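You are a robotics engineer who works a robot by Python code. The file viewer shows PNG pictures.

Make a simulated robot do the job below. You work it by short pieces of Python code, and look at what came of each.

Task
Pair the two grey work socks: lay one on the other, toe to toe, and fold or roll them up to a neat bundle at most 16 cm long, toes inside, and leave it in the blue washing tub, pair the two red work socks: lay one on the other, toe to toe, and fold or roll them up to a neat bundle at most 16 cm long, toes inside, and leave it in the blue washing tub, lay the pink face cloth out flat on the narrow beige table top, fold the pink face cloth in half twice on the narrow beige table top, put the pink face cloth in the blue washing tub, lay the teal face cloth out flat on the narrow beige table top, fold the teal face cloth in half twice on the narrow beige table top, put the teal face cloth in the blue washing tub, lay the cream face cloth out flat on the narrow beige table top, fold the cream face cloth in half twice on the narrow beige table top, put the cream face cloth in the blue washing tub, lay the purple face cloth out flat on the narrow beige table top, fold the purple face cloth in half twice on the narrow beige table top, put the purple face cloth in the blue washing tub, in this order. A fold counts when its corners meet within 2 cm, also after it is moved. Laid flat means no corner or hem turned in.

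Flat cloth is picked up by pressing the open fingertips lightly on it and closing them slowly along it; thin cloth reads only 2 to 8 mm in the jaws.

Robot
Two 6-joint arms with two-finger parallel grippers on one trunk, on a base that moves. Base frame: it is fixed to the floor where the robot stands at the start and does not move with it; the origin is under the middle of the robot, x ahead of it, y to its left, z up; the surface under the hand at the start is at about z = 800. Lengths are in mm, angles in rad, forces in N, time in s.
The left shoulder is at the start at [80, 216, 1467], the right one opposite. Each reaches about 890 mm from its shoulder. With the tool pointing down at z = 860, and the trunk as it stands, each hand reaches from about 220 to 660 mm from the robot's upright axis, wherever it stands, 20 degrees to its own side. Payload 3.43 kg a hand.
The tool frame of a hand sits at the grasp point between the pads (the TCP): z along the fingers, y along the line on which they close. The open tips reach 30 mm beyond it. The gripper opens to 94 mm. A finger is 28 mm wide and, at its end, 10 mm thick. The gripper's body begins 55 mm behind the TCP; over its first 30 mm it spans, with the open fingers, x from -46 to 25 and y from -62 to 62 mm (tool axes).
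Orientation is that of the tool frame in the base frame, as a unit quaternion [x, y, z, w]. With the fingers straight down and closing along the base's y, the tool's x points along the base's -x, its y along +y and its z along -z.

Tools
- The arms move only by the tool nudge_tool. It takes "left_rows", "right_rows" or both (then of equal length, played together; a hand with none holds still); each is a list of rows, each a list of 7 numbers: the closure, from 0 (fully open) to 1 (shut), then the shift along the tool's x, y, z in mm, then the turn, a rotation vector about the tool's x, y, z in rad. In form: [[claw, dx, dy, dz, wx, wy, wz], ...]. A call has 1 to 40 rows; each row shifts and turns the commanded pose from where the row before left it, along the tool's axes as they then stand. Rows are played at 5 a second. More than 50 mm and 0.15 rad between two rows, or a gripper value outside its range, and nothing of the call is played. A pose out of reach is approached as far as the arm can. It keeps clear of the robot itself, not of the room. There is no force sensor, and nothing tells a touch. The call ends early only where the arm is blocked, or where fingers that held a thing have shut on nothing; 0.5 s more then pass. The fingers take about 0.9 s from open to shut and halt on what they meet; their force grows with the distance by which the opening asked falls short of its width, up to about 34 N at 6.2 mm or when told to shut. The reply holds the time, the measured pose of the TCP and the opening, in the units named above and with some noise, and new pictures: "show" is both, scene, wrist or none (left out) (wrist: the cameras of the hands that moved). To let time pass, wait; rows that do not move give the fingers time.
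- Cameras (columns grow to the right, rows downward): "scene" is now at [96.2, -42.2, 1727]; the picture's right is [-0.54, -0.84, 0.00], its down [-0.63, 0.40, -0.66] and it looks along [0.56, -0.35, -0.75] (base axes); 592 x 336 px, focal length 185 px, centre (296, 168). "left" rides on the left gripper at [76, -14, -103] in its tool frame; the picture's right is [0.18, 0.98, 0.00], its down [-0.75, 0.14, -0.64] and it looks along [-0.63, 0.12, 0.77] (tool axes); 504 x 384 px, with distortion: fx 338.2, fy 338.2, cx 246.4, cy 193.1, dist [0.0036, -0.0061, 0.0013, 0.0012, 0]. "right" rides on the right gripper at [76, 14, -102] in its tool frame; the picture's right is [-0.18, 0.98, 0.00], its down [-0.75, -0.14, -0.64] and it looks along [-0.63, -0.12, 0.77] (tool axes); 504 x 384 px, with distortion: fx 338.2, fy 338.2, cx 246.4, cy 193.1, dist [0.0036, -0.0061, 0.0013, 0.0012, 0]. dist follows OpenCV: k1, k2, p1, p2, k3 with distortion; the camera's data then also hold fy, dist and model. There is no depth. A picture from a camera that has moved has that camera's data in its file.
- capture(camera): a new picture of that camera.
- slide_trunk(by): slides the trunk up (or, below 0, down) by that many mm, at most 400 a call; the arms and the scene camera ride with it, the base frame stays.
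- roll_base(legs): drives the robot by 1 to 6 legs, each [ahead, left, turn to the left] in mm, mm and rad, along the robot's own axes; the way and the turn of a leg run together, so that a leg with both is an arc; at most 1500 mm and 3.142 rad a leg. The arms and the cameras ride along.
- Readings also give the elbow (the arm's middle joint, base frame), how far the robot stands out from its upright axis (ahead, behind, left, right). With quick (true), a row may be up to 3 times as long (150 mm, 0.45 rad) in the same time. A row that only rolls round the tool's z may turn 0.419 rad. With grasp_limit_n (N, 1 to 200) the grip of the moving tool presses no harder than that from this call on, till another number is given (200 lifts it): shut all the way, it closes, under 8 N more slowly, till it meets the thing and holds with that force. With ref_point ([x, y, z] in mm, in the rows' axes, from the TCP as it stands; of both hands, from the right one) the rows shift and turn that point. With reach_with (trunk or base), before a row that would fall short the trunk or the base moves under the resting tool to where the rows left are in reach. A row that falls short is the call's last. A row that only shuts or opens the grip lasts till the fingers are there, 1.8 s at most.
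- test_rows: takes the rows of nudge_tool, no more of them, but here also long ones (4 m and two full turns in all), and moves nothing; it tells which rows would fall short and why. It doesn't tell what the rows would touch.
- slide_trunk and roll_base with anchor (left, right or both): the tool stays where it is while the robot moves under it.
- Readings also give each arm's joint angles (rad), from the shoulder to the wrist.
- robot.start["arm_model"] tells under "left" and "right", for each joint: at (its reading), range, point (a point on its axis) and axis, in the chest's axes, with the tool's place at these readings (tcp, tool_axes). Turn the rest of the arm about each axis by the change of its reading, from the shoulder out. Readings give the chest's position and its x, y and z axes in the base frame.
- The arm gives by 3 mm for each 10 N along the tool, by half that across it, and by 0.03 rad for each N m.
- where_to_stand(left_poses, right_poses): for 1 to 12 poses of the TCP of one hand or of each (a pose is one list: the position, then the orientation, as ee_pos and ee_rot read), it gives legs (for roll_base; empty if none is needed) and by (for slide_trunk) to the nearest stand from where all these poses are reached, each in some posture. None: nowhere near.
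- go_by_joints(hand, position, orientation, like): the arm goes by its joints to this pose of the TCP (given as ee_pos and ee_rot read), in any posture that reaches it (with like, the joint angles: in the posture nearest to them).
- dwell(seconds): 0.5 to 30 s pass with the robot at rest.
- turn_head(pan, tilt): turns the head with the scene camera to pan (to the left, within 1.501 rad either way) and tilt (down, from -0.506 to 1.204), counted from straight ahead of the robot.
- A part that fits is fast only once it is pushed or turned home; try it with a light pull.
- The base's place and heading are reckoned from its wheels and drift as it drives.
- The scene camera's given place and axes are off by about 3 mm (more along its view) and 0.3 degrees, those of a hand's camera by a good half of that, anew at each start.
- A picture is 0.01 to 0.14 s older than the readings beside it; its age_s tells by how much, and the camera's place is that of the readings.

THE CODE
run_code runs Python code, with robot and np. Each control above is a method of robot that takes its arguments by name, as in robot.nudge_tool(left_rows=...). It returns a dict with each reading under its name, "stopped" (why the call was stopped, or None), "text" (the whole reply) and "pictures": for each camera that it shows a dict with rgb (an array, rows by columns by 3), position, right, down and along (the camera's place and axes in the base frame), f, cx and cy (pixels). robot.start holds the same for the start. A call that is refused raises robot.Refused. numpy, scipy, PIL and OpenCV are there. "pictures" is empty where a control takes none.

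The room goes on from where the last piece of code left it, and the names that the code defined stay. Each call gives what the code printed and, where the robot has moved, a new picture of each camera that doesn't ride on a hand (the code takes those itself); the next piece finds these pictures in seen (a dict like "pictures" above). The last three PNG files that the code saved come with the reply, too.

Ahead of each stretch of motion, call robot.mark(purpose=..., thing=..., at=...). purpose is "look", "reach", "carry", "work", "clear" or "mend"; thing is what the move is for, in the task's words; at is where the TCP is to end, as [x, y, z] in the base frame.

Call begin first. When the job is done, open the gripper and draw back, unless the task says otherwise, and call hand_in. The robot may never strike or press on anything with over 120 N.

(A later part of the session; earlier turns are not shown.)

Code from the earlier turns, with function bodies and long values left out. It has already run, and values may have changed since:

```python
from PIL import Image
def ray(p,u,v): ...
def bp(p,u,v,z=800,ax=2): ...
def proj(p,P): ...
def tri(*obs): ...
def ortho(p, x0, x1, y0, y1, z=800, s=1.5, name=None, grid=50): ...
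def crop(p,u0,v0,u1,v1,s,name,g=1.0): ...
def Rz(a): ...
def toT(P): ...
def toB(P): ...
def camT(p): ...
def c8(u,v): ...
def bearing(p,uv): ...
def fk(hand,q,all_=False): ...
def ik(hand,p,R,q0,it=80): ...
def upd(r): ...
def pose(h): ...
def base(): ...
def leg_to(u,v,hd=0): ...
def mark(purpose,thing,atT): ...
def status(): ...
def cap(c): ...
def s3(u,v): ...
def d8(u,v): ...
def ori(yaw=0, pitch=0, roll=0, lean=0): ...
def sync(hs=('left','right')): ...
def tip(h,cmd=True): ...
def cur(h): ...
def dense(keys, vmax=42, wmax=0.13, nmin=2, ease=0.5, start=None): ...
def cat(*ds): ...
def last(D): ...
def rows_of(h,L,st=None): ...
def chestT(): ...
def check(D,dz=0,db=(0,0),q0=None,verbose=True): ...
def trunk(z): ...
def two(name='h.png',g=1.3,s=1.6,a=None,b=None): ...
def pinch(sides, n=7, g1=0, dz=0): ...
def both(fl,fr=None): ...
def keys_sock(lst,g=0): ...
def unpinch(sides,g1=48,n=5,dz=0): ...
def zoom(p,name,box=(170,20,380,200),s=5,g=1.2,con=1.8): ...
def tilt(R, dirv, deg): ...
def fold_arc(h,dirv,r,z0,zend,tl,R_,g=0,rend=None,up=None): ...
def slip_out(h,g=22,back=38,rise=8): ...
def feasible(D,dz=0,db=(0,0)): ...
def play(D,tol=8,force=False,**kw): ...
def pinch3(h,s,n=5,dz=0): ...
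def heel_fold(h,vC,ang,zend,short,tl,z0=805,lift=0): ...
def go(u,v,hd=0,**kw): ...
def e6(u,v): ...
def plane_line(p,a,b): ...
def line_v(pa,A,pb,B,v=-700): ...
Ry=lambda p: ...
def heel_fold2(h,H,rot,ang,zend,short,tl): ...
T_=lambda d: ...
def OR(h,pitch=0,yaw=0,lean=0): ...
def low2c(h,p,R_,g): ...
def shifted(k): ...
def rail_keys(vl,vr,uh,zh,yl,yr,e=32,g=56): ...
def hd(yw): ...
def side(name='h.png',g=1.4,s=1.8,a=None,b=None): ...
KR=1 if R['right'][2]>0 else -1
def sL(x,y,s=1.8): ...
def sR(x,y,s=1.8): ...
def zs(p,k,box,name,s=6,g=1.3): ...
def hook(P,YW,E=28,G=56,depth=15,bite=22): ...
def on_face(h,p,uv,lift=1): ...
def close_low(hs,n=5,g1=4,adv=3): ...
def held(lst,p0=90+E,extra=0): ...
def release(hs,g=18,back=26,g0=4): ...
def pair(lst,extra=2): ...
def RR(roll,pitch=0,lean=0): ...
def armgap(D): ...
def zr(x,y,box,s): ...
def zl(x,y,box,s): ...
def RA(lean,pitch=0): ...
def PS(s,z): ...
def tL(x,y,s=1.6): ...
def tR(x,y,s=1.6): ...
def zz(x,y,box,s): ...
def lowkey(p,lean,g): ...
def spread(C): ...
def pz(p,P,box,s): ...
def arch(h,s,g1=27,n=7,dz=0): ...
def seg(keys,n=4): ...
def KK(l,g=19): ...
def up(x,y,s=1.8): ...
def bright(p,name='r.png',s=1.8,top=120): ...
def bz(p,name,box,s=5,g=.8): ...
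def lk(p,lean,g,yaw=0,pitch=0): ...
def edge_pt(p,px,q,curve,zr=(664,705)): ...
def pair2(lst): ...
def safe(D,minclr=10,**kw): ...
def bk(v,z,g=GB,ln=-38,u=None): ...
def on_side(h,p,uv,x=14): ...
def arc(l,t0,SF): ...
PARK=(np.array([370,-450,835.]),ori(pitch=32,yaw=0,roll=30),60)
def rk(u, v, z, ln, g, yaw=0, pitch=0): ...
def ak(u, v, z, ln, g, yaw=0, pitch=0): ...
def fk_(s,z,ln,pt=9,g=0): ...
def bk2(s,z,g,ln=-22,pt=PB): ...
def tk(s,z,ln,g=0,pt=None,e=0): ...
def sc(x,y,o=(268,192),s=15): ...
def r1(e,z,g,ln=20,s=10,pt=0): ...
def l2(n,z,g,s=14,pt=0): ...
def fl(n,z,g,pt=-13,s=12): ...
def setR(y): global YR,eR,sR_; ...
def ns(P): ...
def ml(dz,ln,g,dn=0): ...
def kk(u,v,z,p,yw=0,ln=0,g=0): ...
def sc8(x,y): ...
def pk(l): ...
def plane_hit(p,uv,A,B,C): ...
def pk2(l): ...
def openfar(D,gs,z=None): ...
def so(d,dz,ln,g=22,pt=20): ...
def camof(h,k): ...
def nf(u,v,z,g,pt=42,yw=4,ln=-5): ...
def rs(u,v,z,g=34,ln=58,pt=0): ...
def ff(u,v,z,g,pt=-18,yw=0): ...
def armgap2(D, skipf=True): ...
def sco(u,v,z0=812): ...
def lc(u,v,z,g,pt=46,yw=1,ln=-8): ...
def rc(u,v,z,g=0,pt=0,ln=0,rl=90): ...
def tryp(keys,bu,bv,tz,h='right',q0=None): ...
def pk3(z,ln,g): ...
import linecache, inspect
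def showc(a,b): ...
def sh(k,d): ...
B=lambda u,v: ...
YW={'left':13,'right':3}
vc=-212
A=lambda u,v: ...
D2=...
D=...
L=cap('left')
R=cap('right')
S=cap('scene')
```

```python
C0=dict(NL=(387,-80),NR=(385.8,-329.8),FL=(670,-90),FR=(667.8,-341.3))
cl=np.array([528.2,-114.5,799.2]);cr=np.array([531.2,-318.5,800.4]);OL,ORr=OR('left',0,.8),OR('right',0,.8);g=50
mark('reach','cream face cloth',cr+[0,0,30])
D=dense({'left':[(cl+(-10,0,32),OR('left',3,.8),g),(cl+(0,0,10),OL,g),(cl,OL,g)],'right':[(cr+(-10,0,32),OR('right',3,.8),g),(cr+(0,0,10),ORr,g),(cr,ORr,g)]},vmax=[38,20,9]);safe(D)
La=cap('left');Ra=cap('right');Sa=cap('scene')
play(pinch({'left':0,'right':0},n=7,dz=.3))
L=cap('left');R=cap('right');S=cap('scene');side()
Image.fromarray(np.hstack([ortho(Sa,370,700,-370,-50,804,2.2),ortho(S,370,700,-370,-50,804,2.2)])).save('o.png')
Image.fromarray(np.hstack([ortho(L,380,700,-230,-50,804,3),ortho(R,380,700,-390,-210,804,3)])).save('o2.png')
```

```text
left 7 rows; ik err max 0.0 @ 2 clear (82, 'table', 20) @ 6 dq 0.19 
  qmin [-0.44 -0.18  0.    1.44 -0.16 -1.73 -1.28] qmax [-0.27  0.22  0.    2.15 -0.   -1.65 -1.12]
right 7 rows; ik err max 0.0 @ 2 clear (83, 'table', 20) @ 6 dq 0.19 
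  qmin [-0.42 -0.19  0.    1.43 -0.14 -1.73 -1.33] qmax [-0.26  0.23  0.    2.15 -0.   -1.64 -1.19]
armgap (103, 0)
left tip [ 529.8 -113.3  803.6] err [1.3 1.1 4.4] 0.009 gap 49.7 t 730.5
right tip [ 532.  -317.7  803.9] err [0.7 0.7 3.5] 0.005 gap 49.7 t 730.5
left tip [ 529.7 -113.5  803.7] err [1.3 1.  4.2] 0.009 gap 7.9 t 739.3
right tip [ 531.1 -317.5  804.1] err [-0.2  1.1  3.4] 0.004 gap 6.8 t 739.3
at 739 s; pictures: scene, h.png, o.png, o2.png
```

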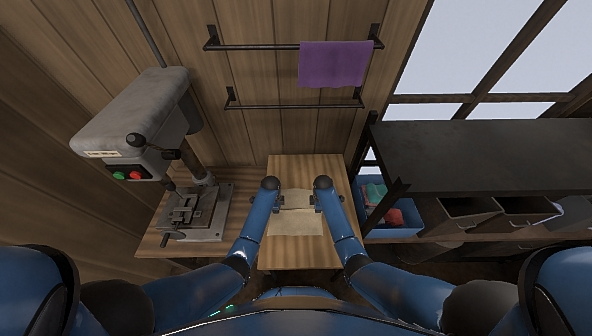

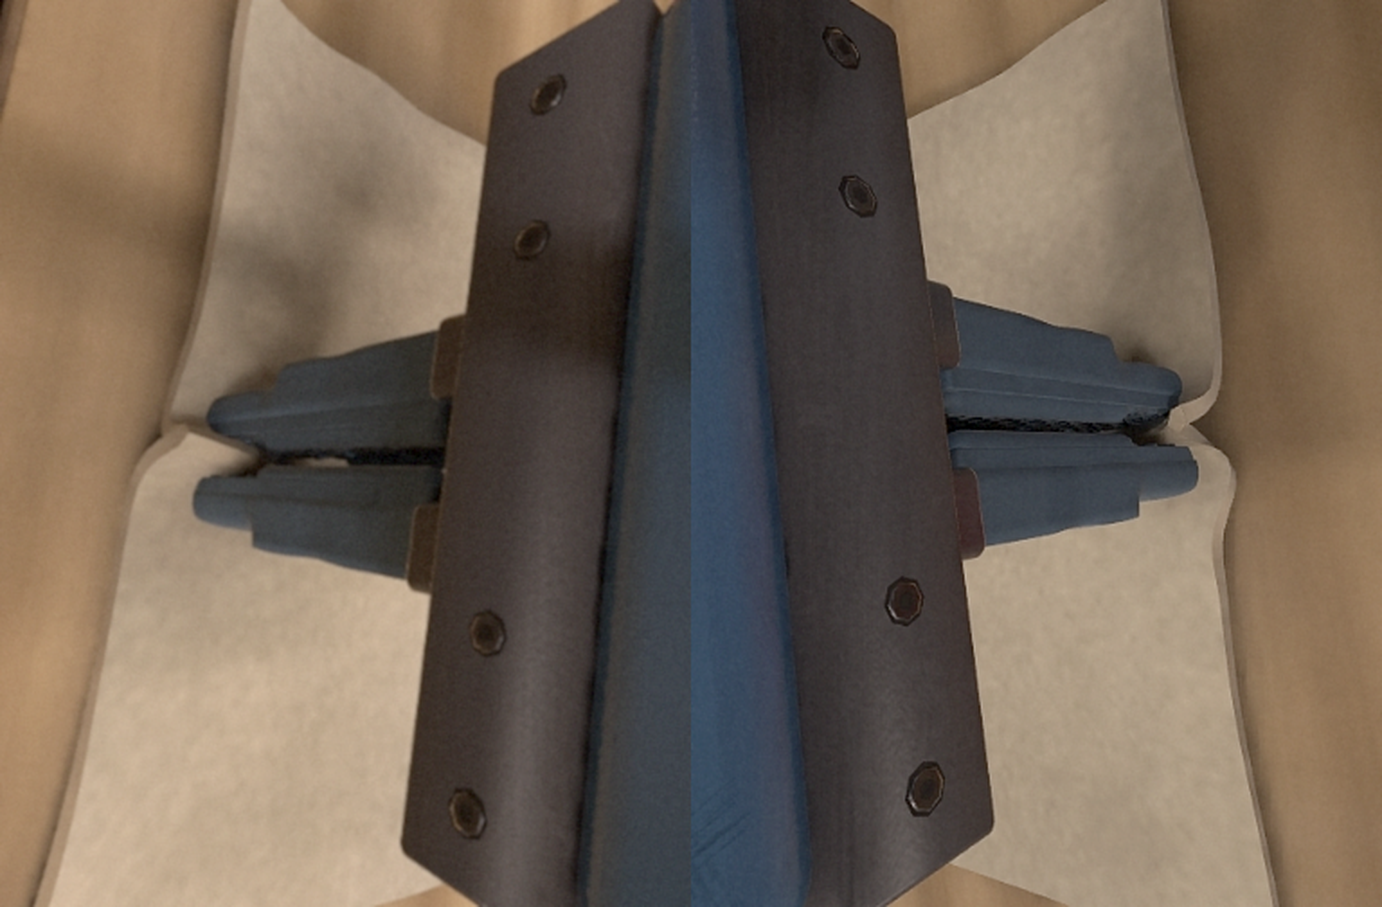

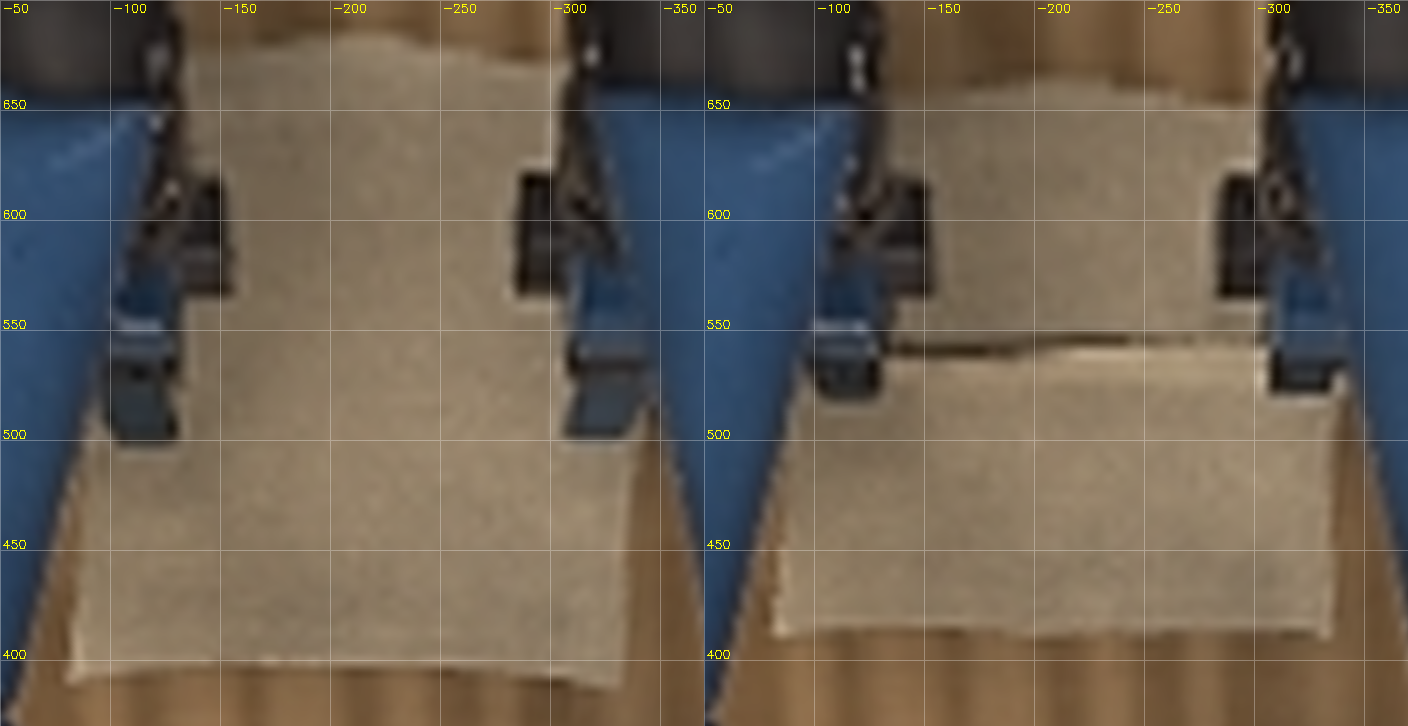

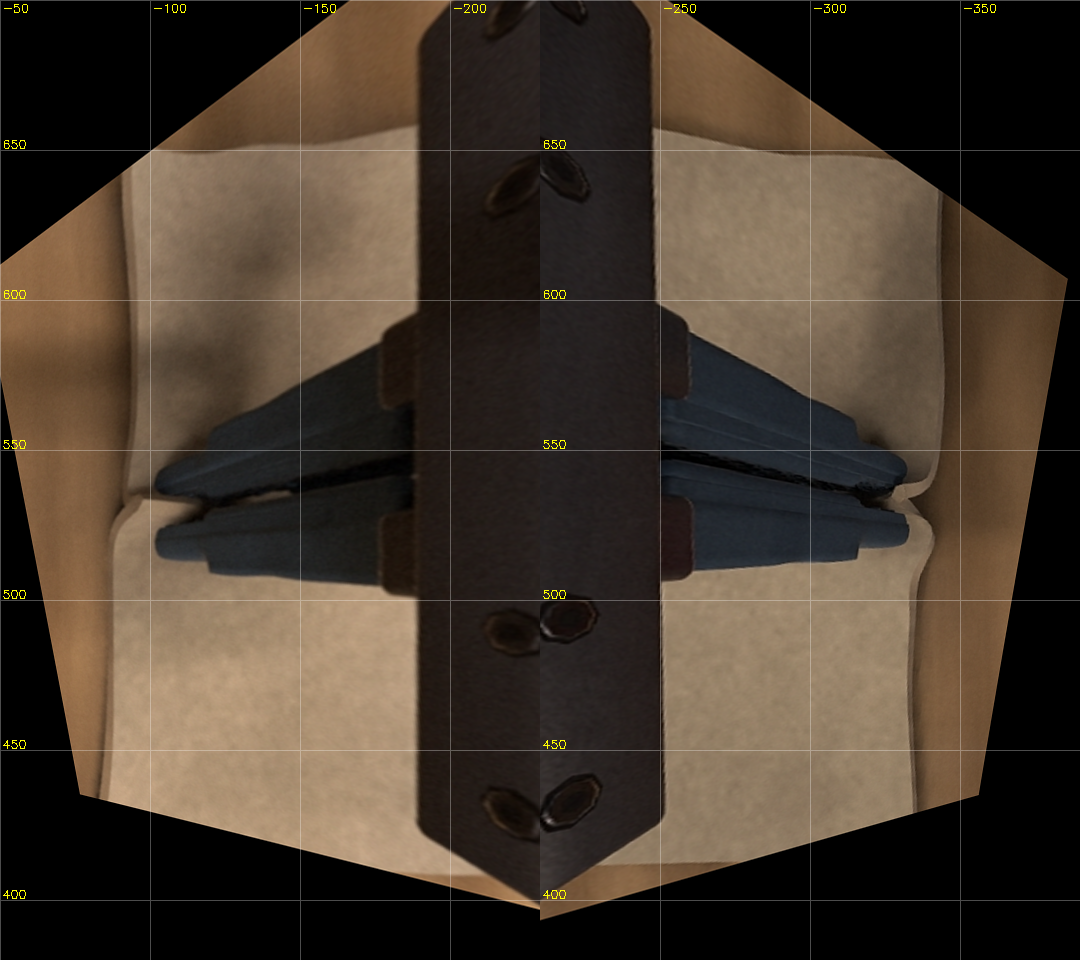

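```python
tl_,tr_=tip('left'),tip('right');sp=np.linalg.norm((tl_-tr_)[:2])+2;print(tl_,tr_,sp)
vl=-53
D1=dense(pair2([(540,-109,850,3,.8),(554,-82,920,10,.8),(562,vl,949,14,.8)]),vmax=28)
mark('work','cream face cloth',(395,-258,836))
safe(D1);L=cap('left');R=cap('right');S=cap('scene');side();crop(S,240,150,350,260,8,'c.png',1.3)
```

```text
[ 528.2 -114.5  799.5] [ 531.2 -318.5  800.7] 206.02205763103166
left 8 rows; ik err max 0.0 @ 1 clear (94, 'table', 26) @ 0 dq 0.08 
  qmin [-0.27  0.2   0.    1.46 -0.04 -1.88 -1.43] qmax [-0.14  0.23  0.    1.91 -0.   -1.68 -1.29]
right 8 rows; ik err max 0.0 @ 1 clear (95, 'table', 24) @ 0 dq 0.07 
  qmin [-0.4   0.23  0.    1.45 -0.09 -1.85 -1.33] qmax [-0.26  0.29  0.    1.79 -0.   -1.68 -1.22]
armgap (108, 0)
left tip [559.7 -51.3 947.8] err [-0.8  1.6 -0.6] 0.005 gap 4.3 t 742.0
right tip [ 563.2 -258.2  949.8] err [-0.2  0.7  0.2] 0.004 gap 6.5 t 742.0
at 742 s; pictures: scene, h.png, c.png
```

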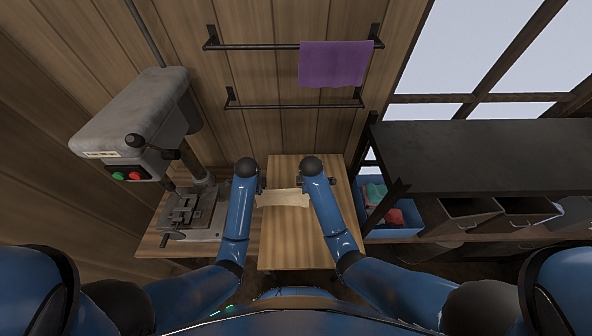

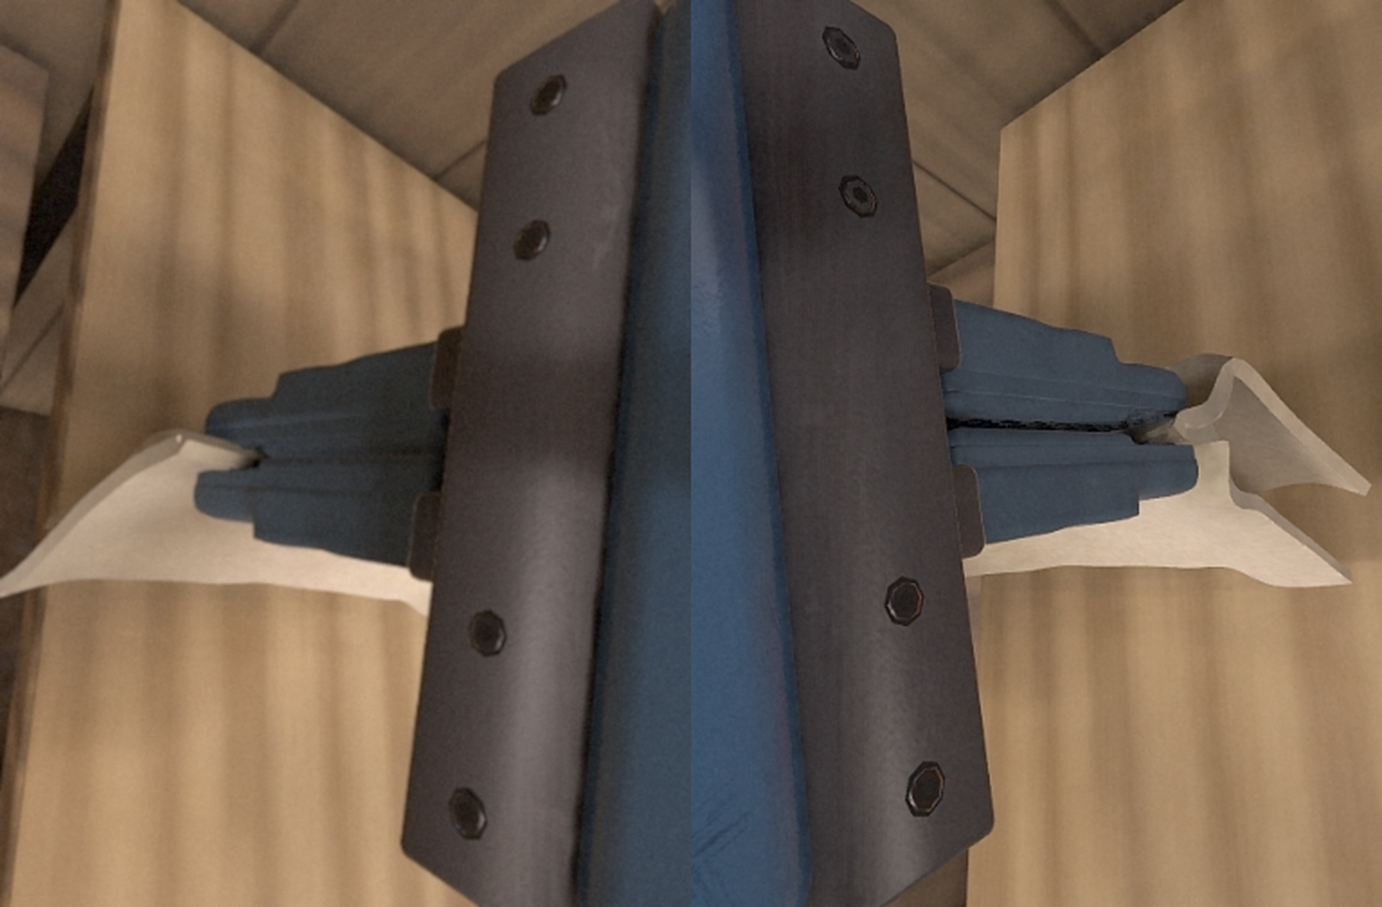

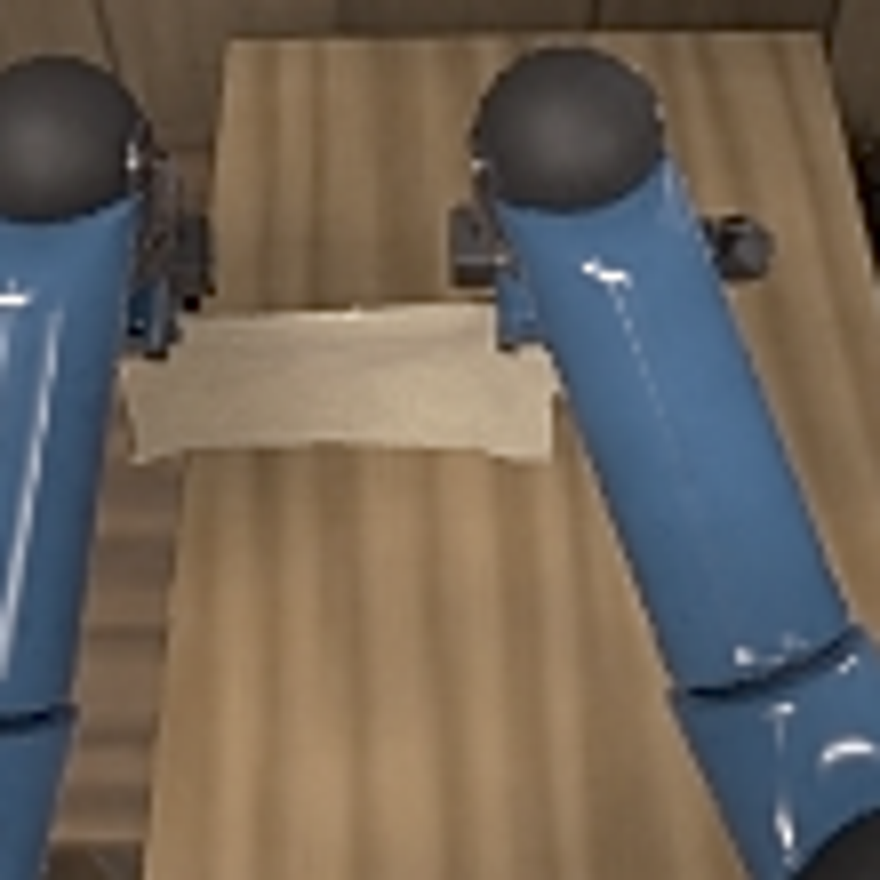

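```python
A=lambda u,v:(240+(u+.5)/8-.5,150+(v+.5)/8-.5)
print('NR',tri((R,*sR(1351,582)),(S,*A(552,461))))
print('NL',tri((L,*sL(-8,598)),(S,*A(133,465))))
for z in(815,822,830): print(z,'FR',bp(R,*sR(1368,490),z).round(),'mid hem',bp(S,*A(330,441),z).round(),bp(R,*sR(1180,566),z).round(),bp(L,*sL(230,581),z).round())
```

```text
NR (array([ 537.54724309, -275.15482111,  831.85182939]), [array([ 1.3, -2. ]), array([-0.2, -0.2])])
NL (array([534.57721034, -24.19050508, 831.56852454]), [array([1.2, 1.5]), array([-0.2,  0.2])])
815 FR [ 575. -280.  815.] mid hem [ 559. -141.  815.] [ 549. -198.  815.] [ 549. -126.  815.]
822 FR [ 573. -281.  822.] mid hem [ 556. -141.  822.] [ 548. -201.  822.] [ 548. -122.  822.]
830 FR [ 571. -283.  830.] mid hem [ 551. -142.  830.] [ 547. -206.  830.] [ 547. -118.  830.]
at 742 s; pictures: none, as the robot has not moved
```

```python
D2=dense(pair2([(566,vl,927,15,.8),(540,vl,916,21,.8),(512,vl,897,27,.8)]),vmax=[16,20,22])
safe(D2);L=cap('left');R=cap('right');S=cap('scene');side();crop(S,240,150,350,260,8,'c.png',1.3)
```

```text
left 6 rows; ik err max 0.0 @ 3 clear (130, 'lever', 15) @ 0 dq 0.1 
  qmin [-0.19 -0.13  0.    1.87 -0.09 -1.85 -1.43] qmax [-0.14  0.2   0.    2.07 -0.04 -1.48 -1.38]
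right 6 rows; ik err max 0.0 @ 3 clear (143, 'table', 24) @ 5 dq 0.09 
  qmin [-0.52 -0.01  0.    1.75 -0.22 -1.83 -1.22] qmax [-0.4   0.29  0.    1.95 -0.09 -1.52 -1.11]
armgap (110, 2)
left tip [509.4 -50.8 896.4] err [-1.3  2.2 -0. ] 0.005 gap 4.3 t 745.4
right tip [ 512.5 -258.4  898.2] err [-0.9  0.5  0.6] 0.006 gap 6.1 t 745.4
at 745 s; pictures: scene, h.png, c.png
```

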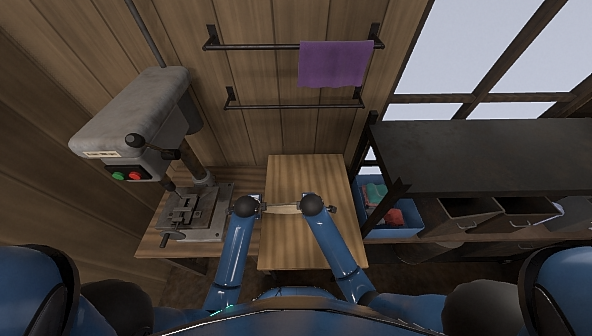

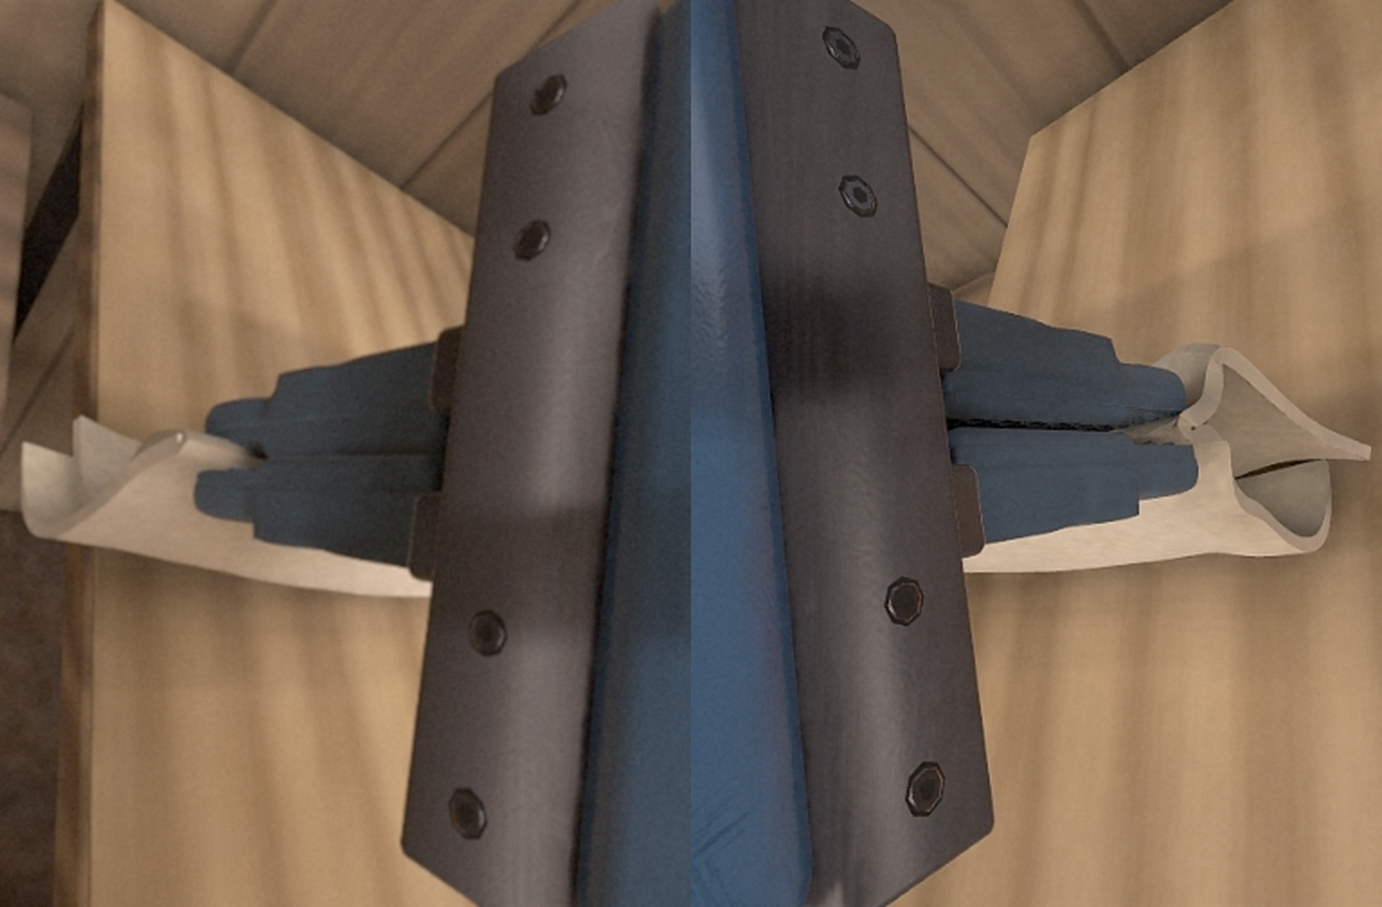

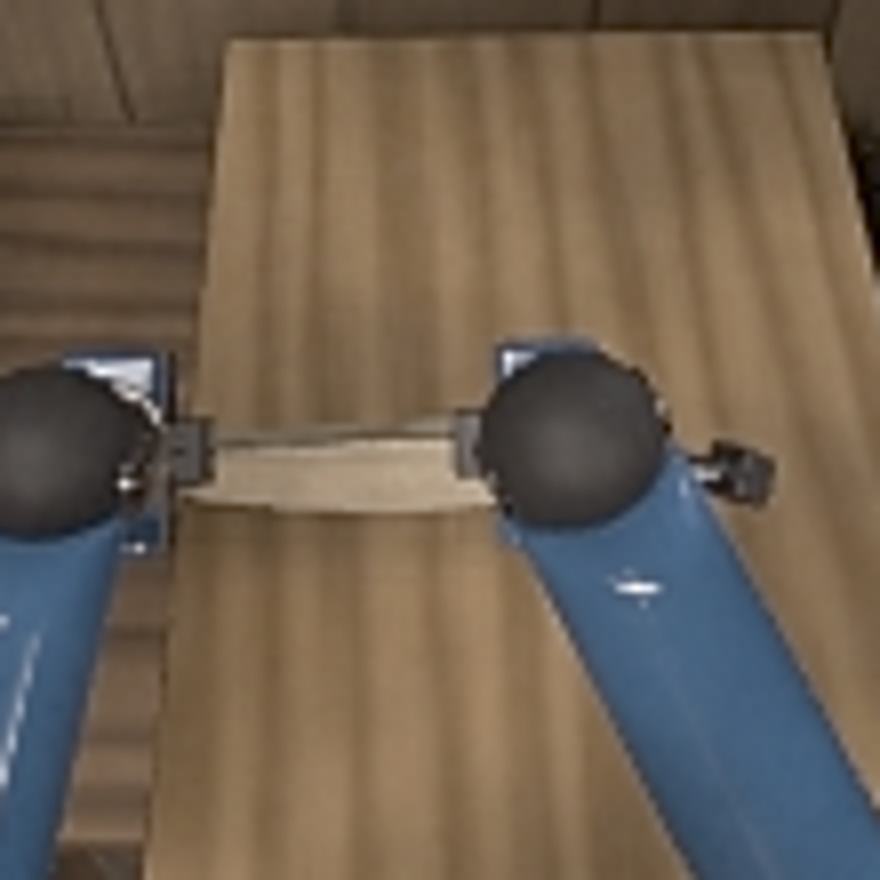

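```python
for z in (797,802,807): print(z,'botL',bp(L,*sL(22,441),z).round(1),'topL',bp(L,*sL(78,416),z).round(1),'botR',bp(R,*sR(1328,460),z).round(1),'topR',bp(R,*sR(1370,455),z).round(1))
print('table edge',[bp(L,*sL(*q),800).round(1) for q in((103,50),(98,300),(93,600),(90,850))])
```

```text
797 botL [563.9 -23.1 797. ] topL [580.4 -42.2 797. ] botR [ 554.7 -273.5  797. ] topR [ 554.2 -287.5  797. ]
802 botL [560.9 -22.  802. ] topL [577.  -40.7 802. ] botR [ 552. -275.  802.] topR [ 551.5 -288.7  802. ]
807 botL [557.9 -20.8 807. ] topL [573.6 -39.1 807. ] botR [ 549.3 -276.5  807. ] topR [ 548.9 -289.8  807. ]
table edge [array([838.4, -44.4, 800. ]), array([642. , -47.3, 800. ]), array([504.9, -49.4, 800. ]), array([430.6, -50.8, 800. ])]
at 745 s; pictures: none, as the robot has not moved
```

```python
vl=-45
D2=dense(pair2([(492,-47,880,31,.8),(468,vl,857,35,.8),(433,vl,826,41,.8),(415,vl,814,42,.8)]),vmax=[20,26,24,14])
safe(D2);L=cap('left');R=cap('right');S=cap('scene');side();ortho(S,340,620,-340,20,808,2.6,'o.png')
Image.fromarray(np.hstack([ortho(L,380,600,-180,0,808,3),ortho(R,380,600,-330,-150,808,3)])).save('o2.png')
```

```text
left 8 rows; ik err max 0.0 @ 4 clear (33, 'table', 20) @ 7 dq 0.14 
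  qmin [-0.32 -0.54  0.    2.   -0.32 -1.43 -1.38] qmax [-0.18 -0.16  0.    2.09 -0.1  -0.78 -1.08]
right 8 rows; ik err max 0.0 @ 4 clear (34, 'table', 24) @ 7 dq 0.11 
  qmin [-0.86 -0.33  0.    1.88 -0.6  -1.48 -1.08] qmax [-0.54 -0.03  0.    1.96 -0.24 -1.09 -0.57]
armgap (110, 6)
left tip [413.3 -42.8 812.2] err [-0.2  2.2 -1.1] 0.007 gap 4.3 t 747.5
right tip [ 416.  -249.7  815.2] err [-0.4  1.2  0.6] 0.005 gap 6.1 t 747.5
at 747 s; pictures: scene, h.png, o.png, o2.png
```

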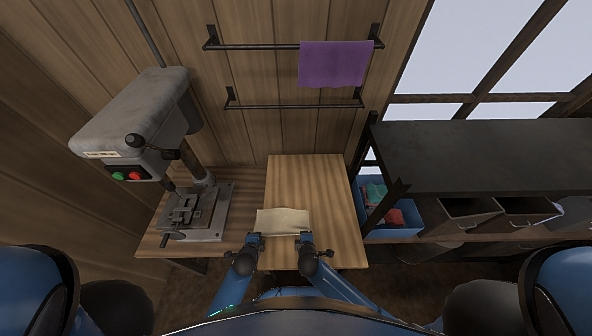

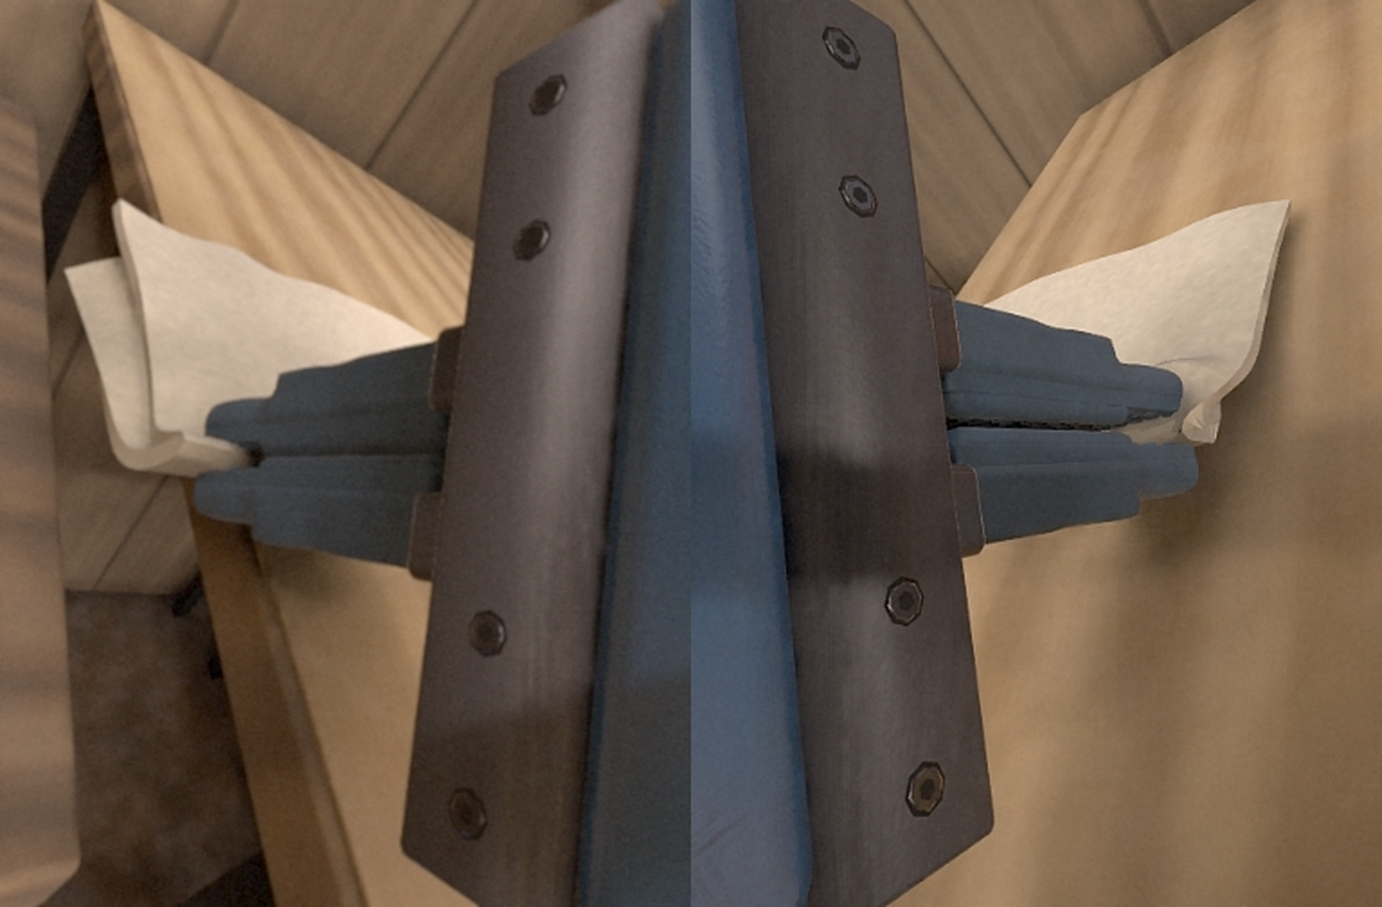

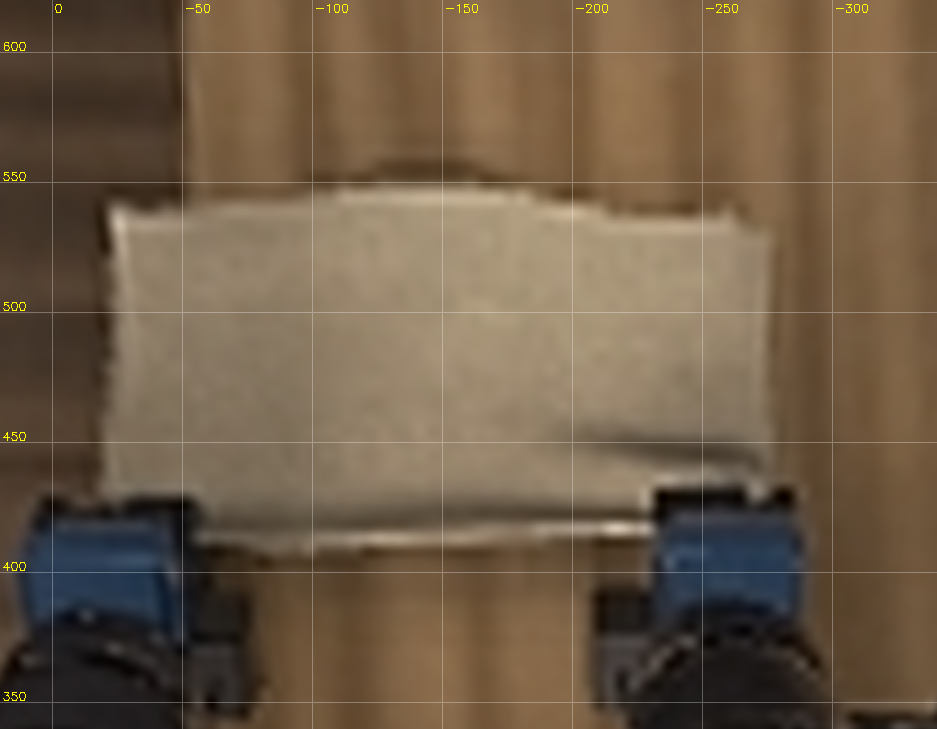

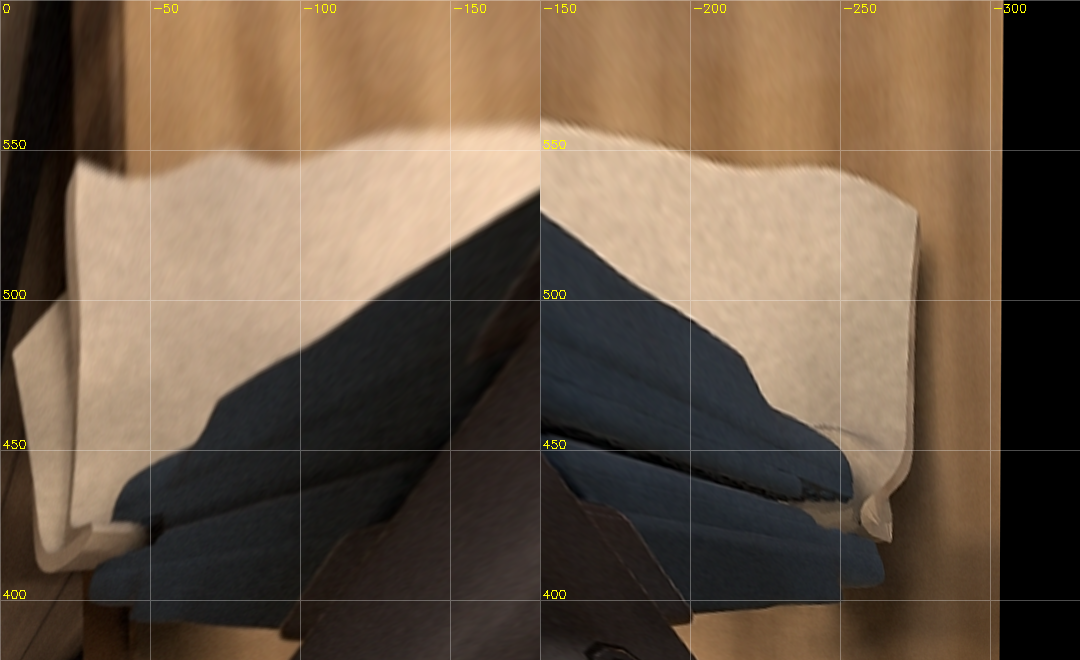

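```python
for u in (520,528,536): print(u,'botL',bp(L,*sL(65,269),u,0).round(1))
for q,u in(((85,335),490),((100,410),450),((118,455),425)): print('edge',bp(L,*sL(*q),u,0).round(1))
for z in (805,808,811): print(z,'topL',bp(L,*sL(119,199),z).round(1),'topR',bp(R,*sR(1290,201),z).round(1))
crop(S,250,200,320,240,16,'c.png',1.3);zs(R,KR,(240,90,350,270),'z.png',7,1.3)
```

```text
520 botL [520.  -12.3 787.3]
528 botL [528.  -14.  782.8]
536 botL [536.  -15.8 778.4]
edge [490.  -18.5 783.9]
edge [450.  -18.9 788.1]
edge [425.  -18.6 796.2]
805 topL [553.1 -27.2 805. ] topR [ 535.  -274.3  805. ]
808 topL [545.7 -25.4 808. ] topR [ 528.4 -275.9  808. ]
811 topL [538.3 -23.5 811. ] topR [ 521.8 -277.5  811. ]
at 747 s; pictures: c.png, z.png
```

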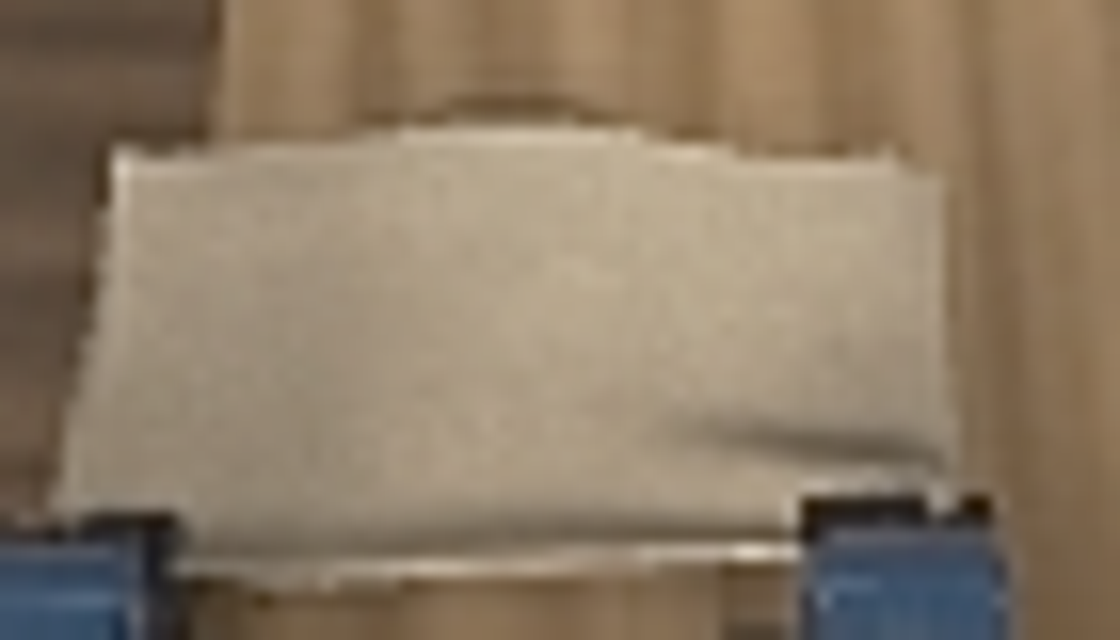

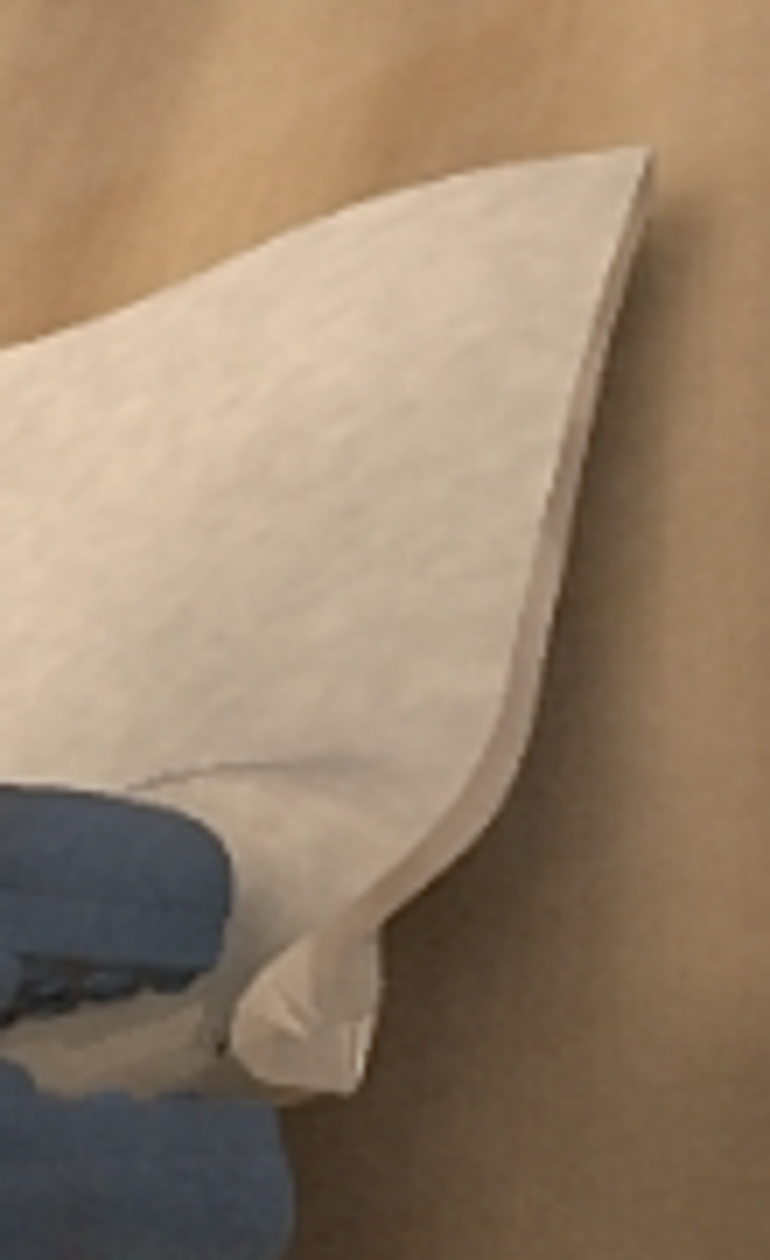

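```python
D0=dense(pair2([(413,-53.5,814,42,.8)]),vmax=6);safe(D0)
D=release(YW,g=22,back=30,g0=6)
YF=0.;PT=20;UB=490;GB=72
pre=bk(4,806)
D=cat(D,dense({'left':[((400,-25,868),ori(pitch=36,roll=-60,lean=-12),38),((452,0,860),ori(pitch=25,roll=-20,lean=-30),60),pre],'right':[((380,-290,856),ori(pitch=40,roll=70),36),((372,-385,846),ori(pitch=35,roll=45),54),PARK]},start=last(D),vmax=38,wmax=.14))
mark('clear','cream face cloth',(354,-450,860))
safe(D)
L=cap('left');R=cap('right');S=cap('scene');two();ortho(S,340,620,-340,20,808,2.6,'o.png');bright(R)
```

```text
left 3 rows; ik err max 0.0 @ 1 clear (33, 'table', 20) @ 0 dq 0.02 
  qmin [-0.38 -0.54  0.    2.   -0.37 -0.8  -1.06] qmax [-0.34 -0.54  0.    2.   -0.34 -0.79 -1.01]
right 3 rows; ik err max 0.0 @ 0 clear (34, 'table', 24) @ 0 dq 0.01 
  qmin [-0.86 -0.36  0.    1.88 -0.6  -1.08 -0.58] qmax [-0.84 -0.34  0.    1.89 -0.59 -1.07 -0.57]
armgap (110, 2)
left tip [410.9 -51.3 812.1] err [-0.8  2.3 -1.4] 0.007 gap 4.3 t 748.5
right tip [ 413.8 -258.7  815.1] err [-0.6  0.7  0.6] 0.007 gap 6.1 t 748.5
left 21 rows; ik err max 0.0 @ 1 clear (36, 'table', 20) @ 0 dq 0.16 
  qmin [-0.44 -0.63  0.    1.71 -0.41 -1.5  -1.13] qmax [ 0.41 -0.1   0.    2.23  0.73 -0.81 -0.25]
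right 21 rows; ik err max 0.0 @ 0 clear (37, 'table', 30) @ 0 dq 0.16 
  qmin [-0.93 -0.63  0.    1.9  -0.62 -1.19 -0.7 ] qmax [ 0.15 -0.35  0.    2.2   0.09 -0.98 -0.23]
armgap (110, 0)
left tip [489.2 -22.3 827.3] err [-0.7  2.1 -0.8] 0.004 gap 72.4 t 753.3
right tip [ 368.8 -448.3  835.9] err [-1.2  1.5  1. ] 0.005 gap 59.0 t 753.3
at 753 s; pictures: scene, h.png, o.png, r.png
```

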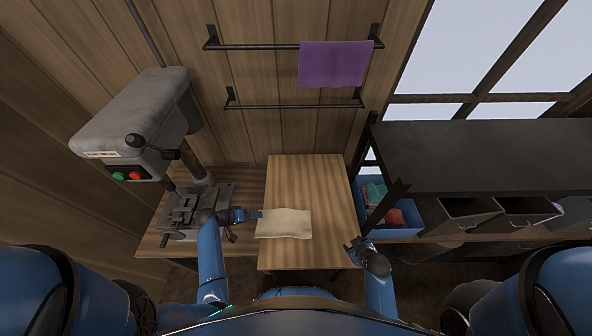

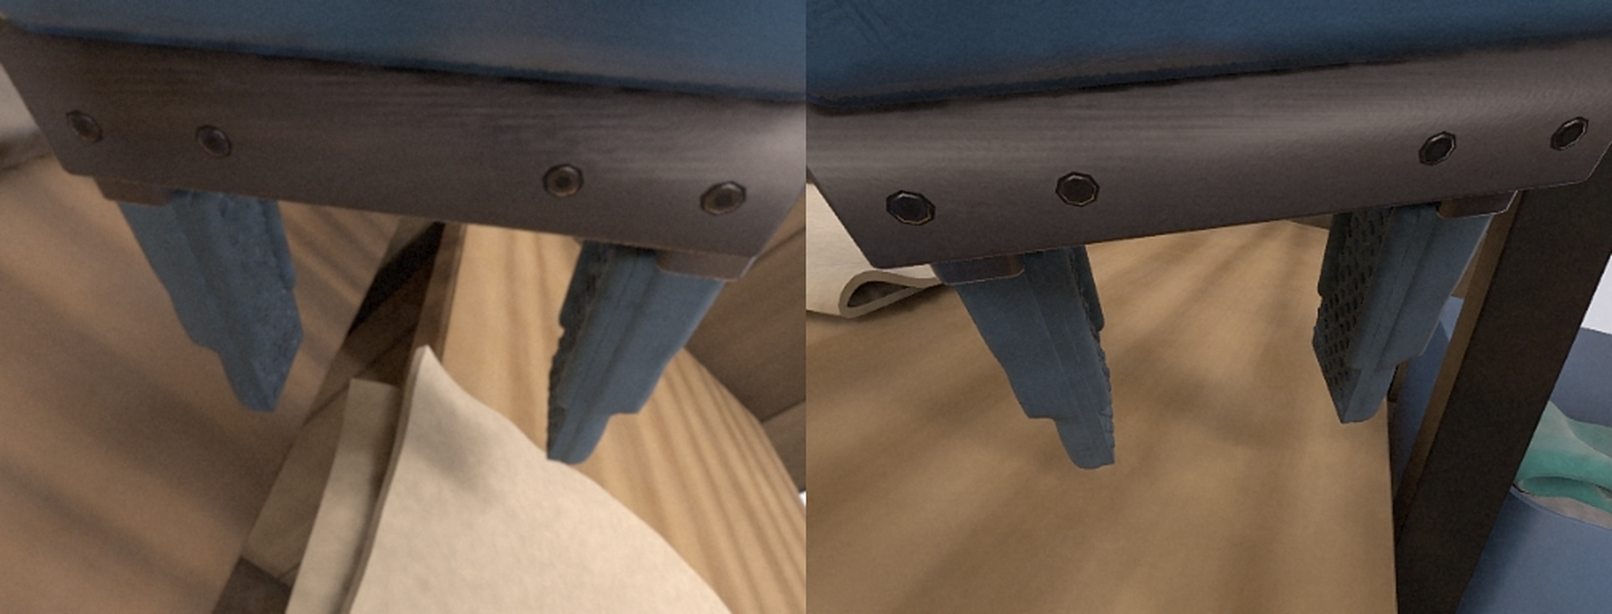

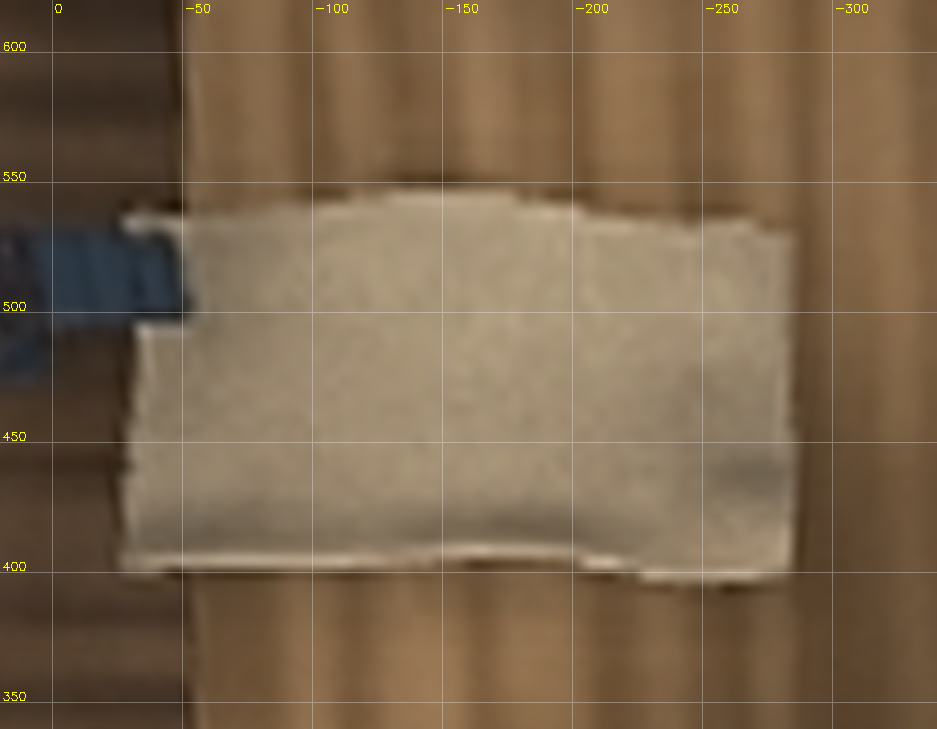

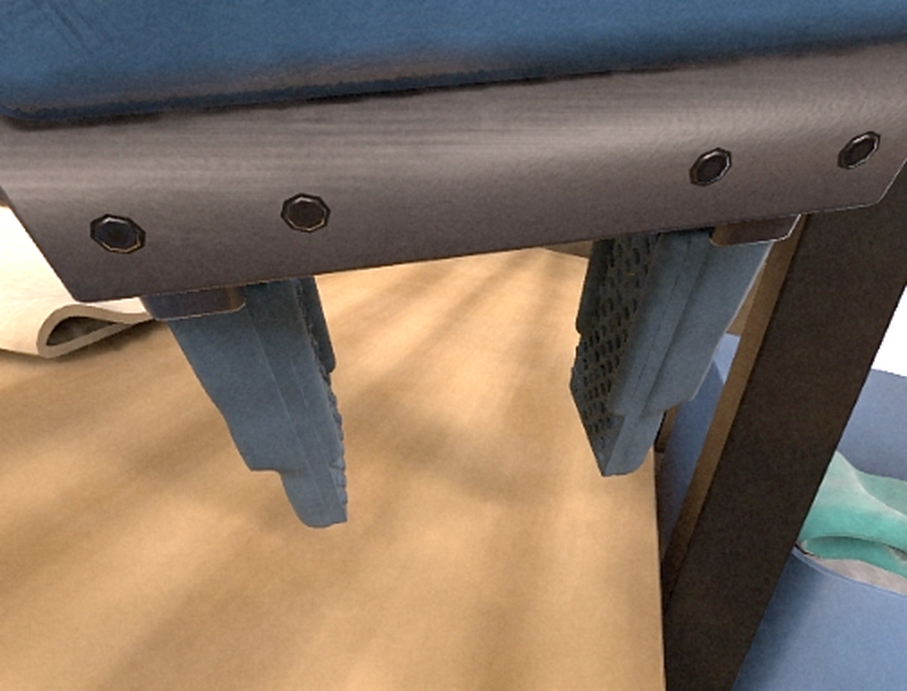

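```python
Ss=[cap('scene') for i in range(8)];Sm=dict(Ss[0]);Sm['rgb']=np.mean([s['rgb'] for s in Ss],0).round().astype(np.uint8)
ortho(Sm,490,570,-310,-220,805,11,'o.png',grid=10)
bz(R,'z.png',(400,170,504,250),10,g=1.2)
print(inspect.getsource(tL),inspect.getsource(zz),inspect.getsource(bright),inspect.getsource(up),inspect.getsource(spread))
for z in (806,809,812): print(z,'topL',bp(L,*tL(426,347),z).round(1))
for u in (525,532,539): print(u,'botL',bp(L,*tL(351,379),u,0).round(1))
print('table edge',[bp(L,*tL(*q),800).round(1) for q in((466,228),(441,355))])
```

```text
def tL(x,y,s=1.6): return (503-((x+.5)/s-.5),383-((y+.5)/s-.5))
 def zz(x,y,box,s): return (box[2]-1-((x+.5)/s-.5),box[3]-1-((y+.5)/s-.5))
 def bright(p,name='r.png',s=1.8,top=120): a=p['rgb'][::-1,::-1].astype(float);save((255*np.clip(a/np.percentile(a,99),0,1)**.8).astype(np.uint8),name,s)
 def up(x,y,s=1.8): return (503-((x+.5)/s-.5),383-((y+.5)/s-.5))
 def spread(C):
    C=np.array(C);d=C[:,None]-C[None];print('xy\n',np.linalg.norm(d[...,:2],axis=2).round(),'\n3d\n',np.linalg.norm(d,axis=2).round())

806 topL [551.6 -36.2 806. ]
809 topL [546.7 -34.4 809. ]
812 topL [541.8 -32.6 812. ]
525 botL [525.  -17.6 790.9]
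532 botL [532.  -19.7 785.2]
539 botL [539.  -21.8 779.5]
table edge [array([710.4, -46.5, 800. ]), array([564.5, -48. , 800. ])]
at 753 s; pictures: o.png, z.png
```

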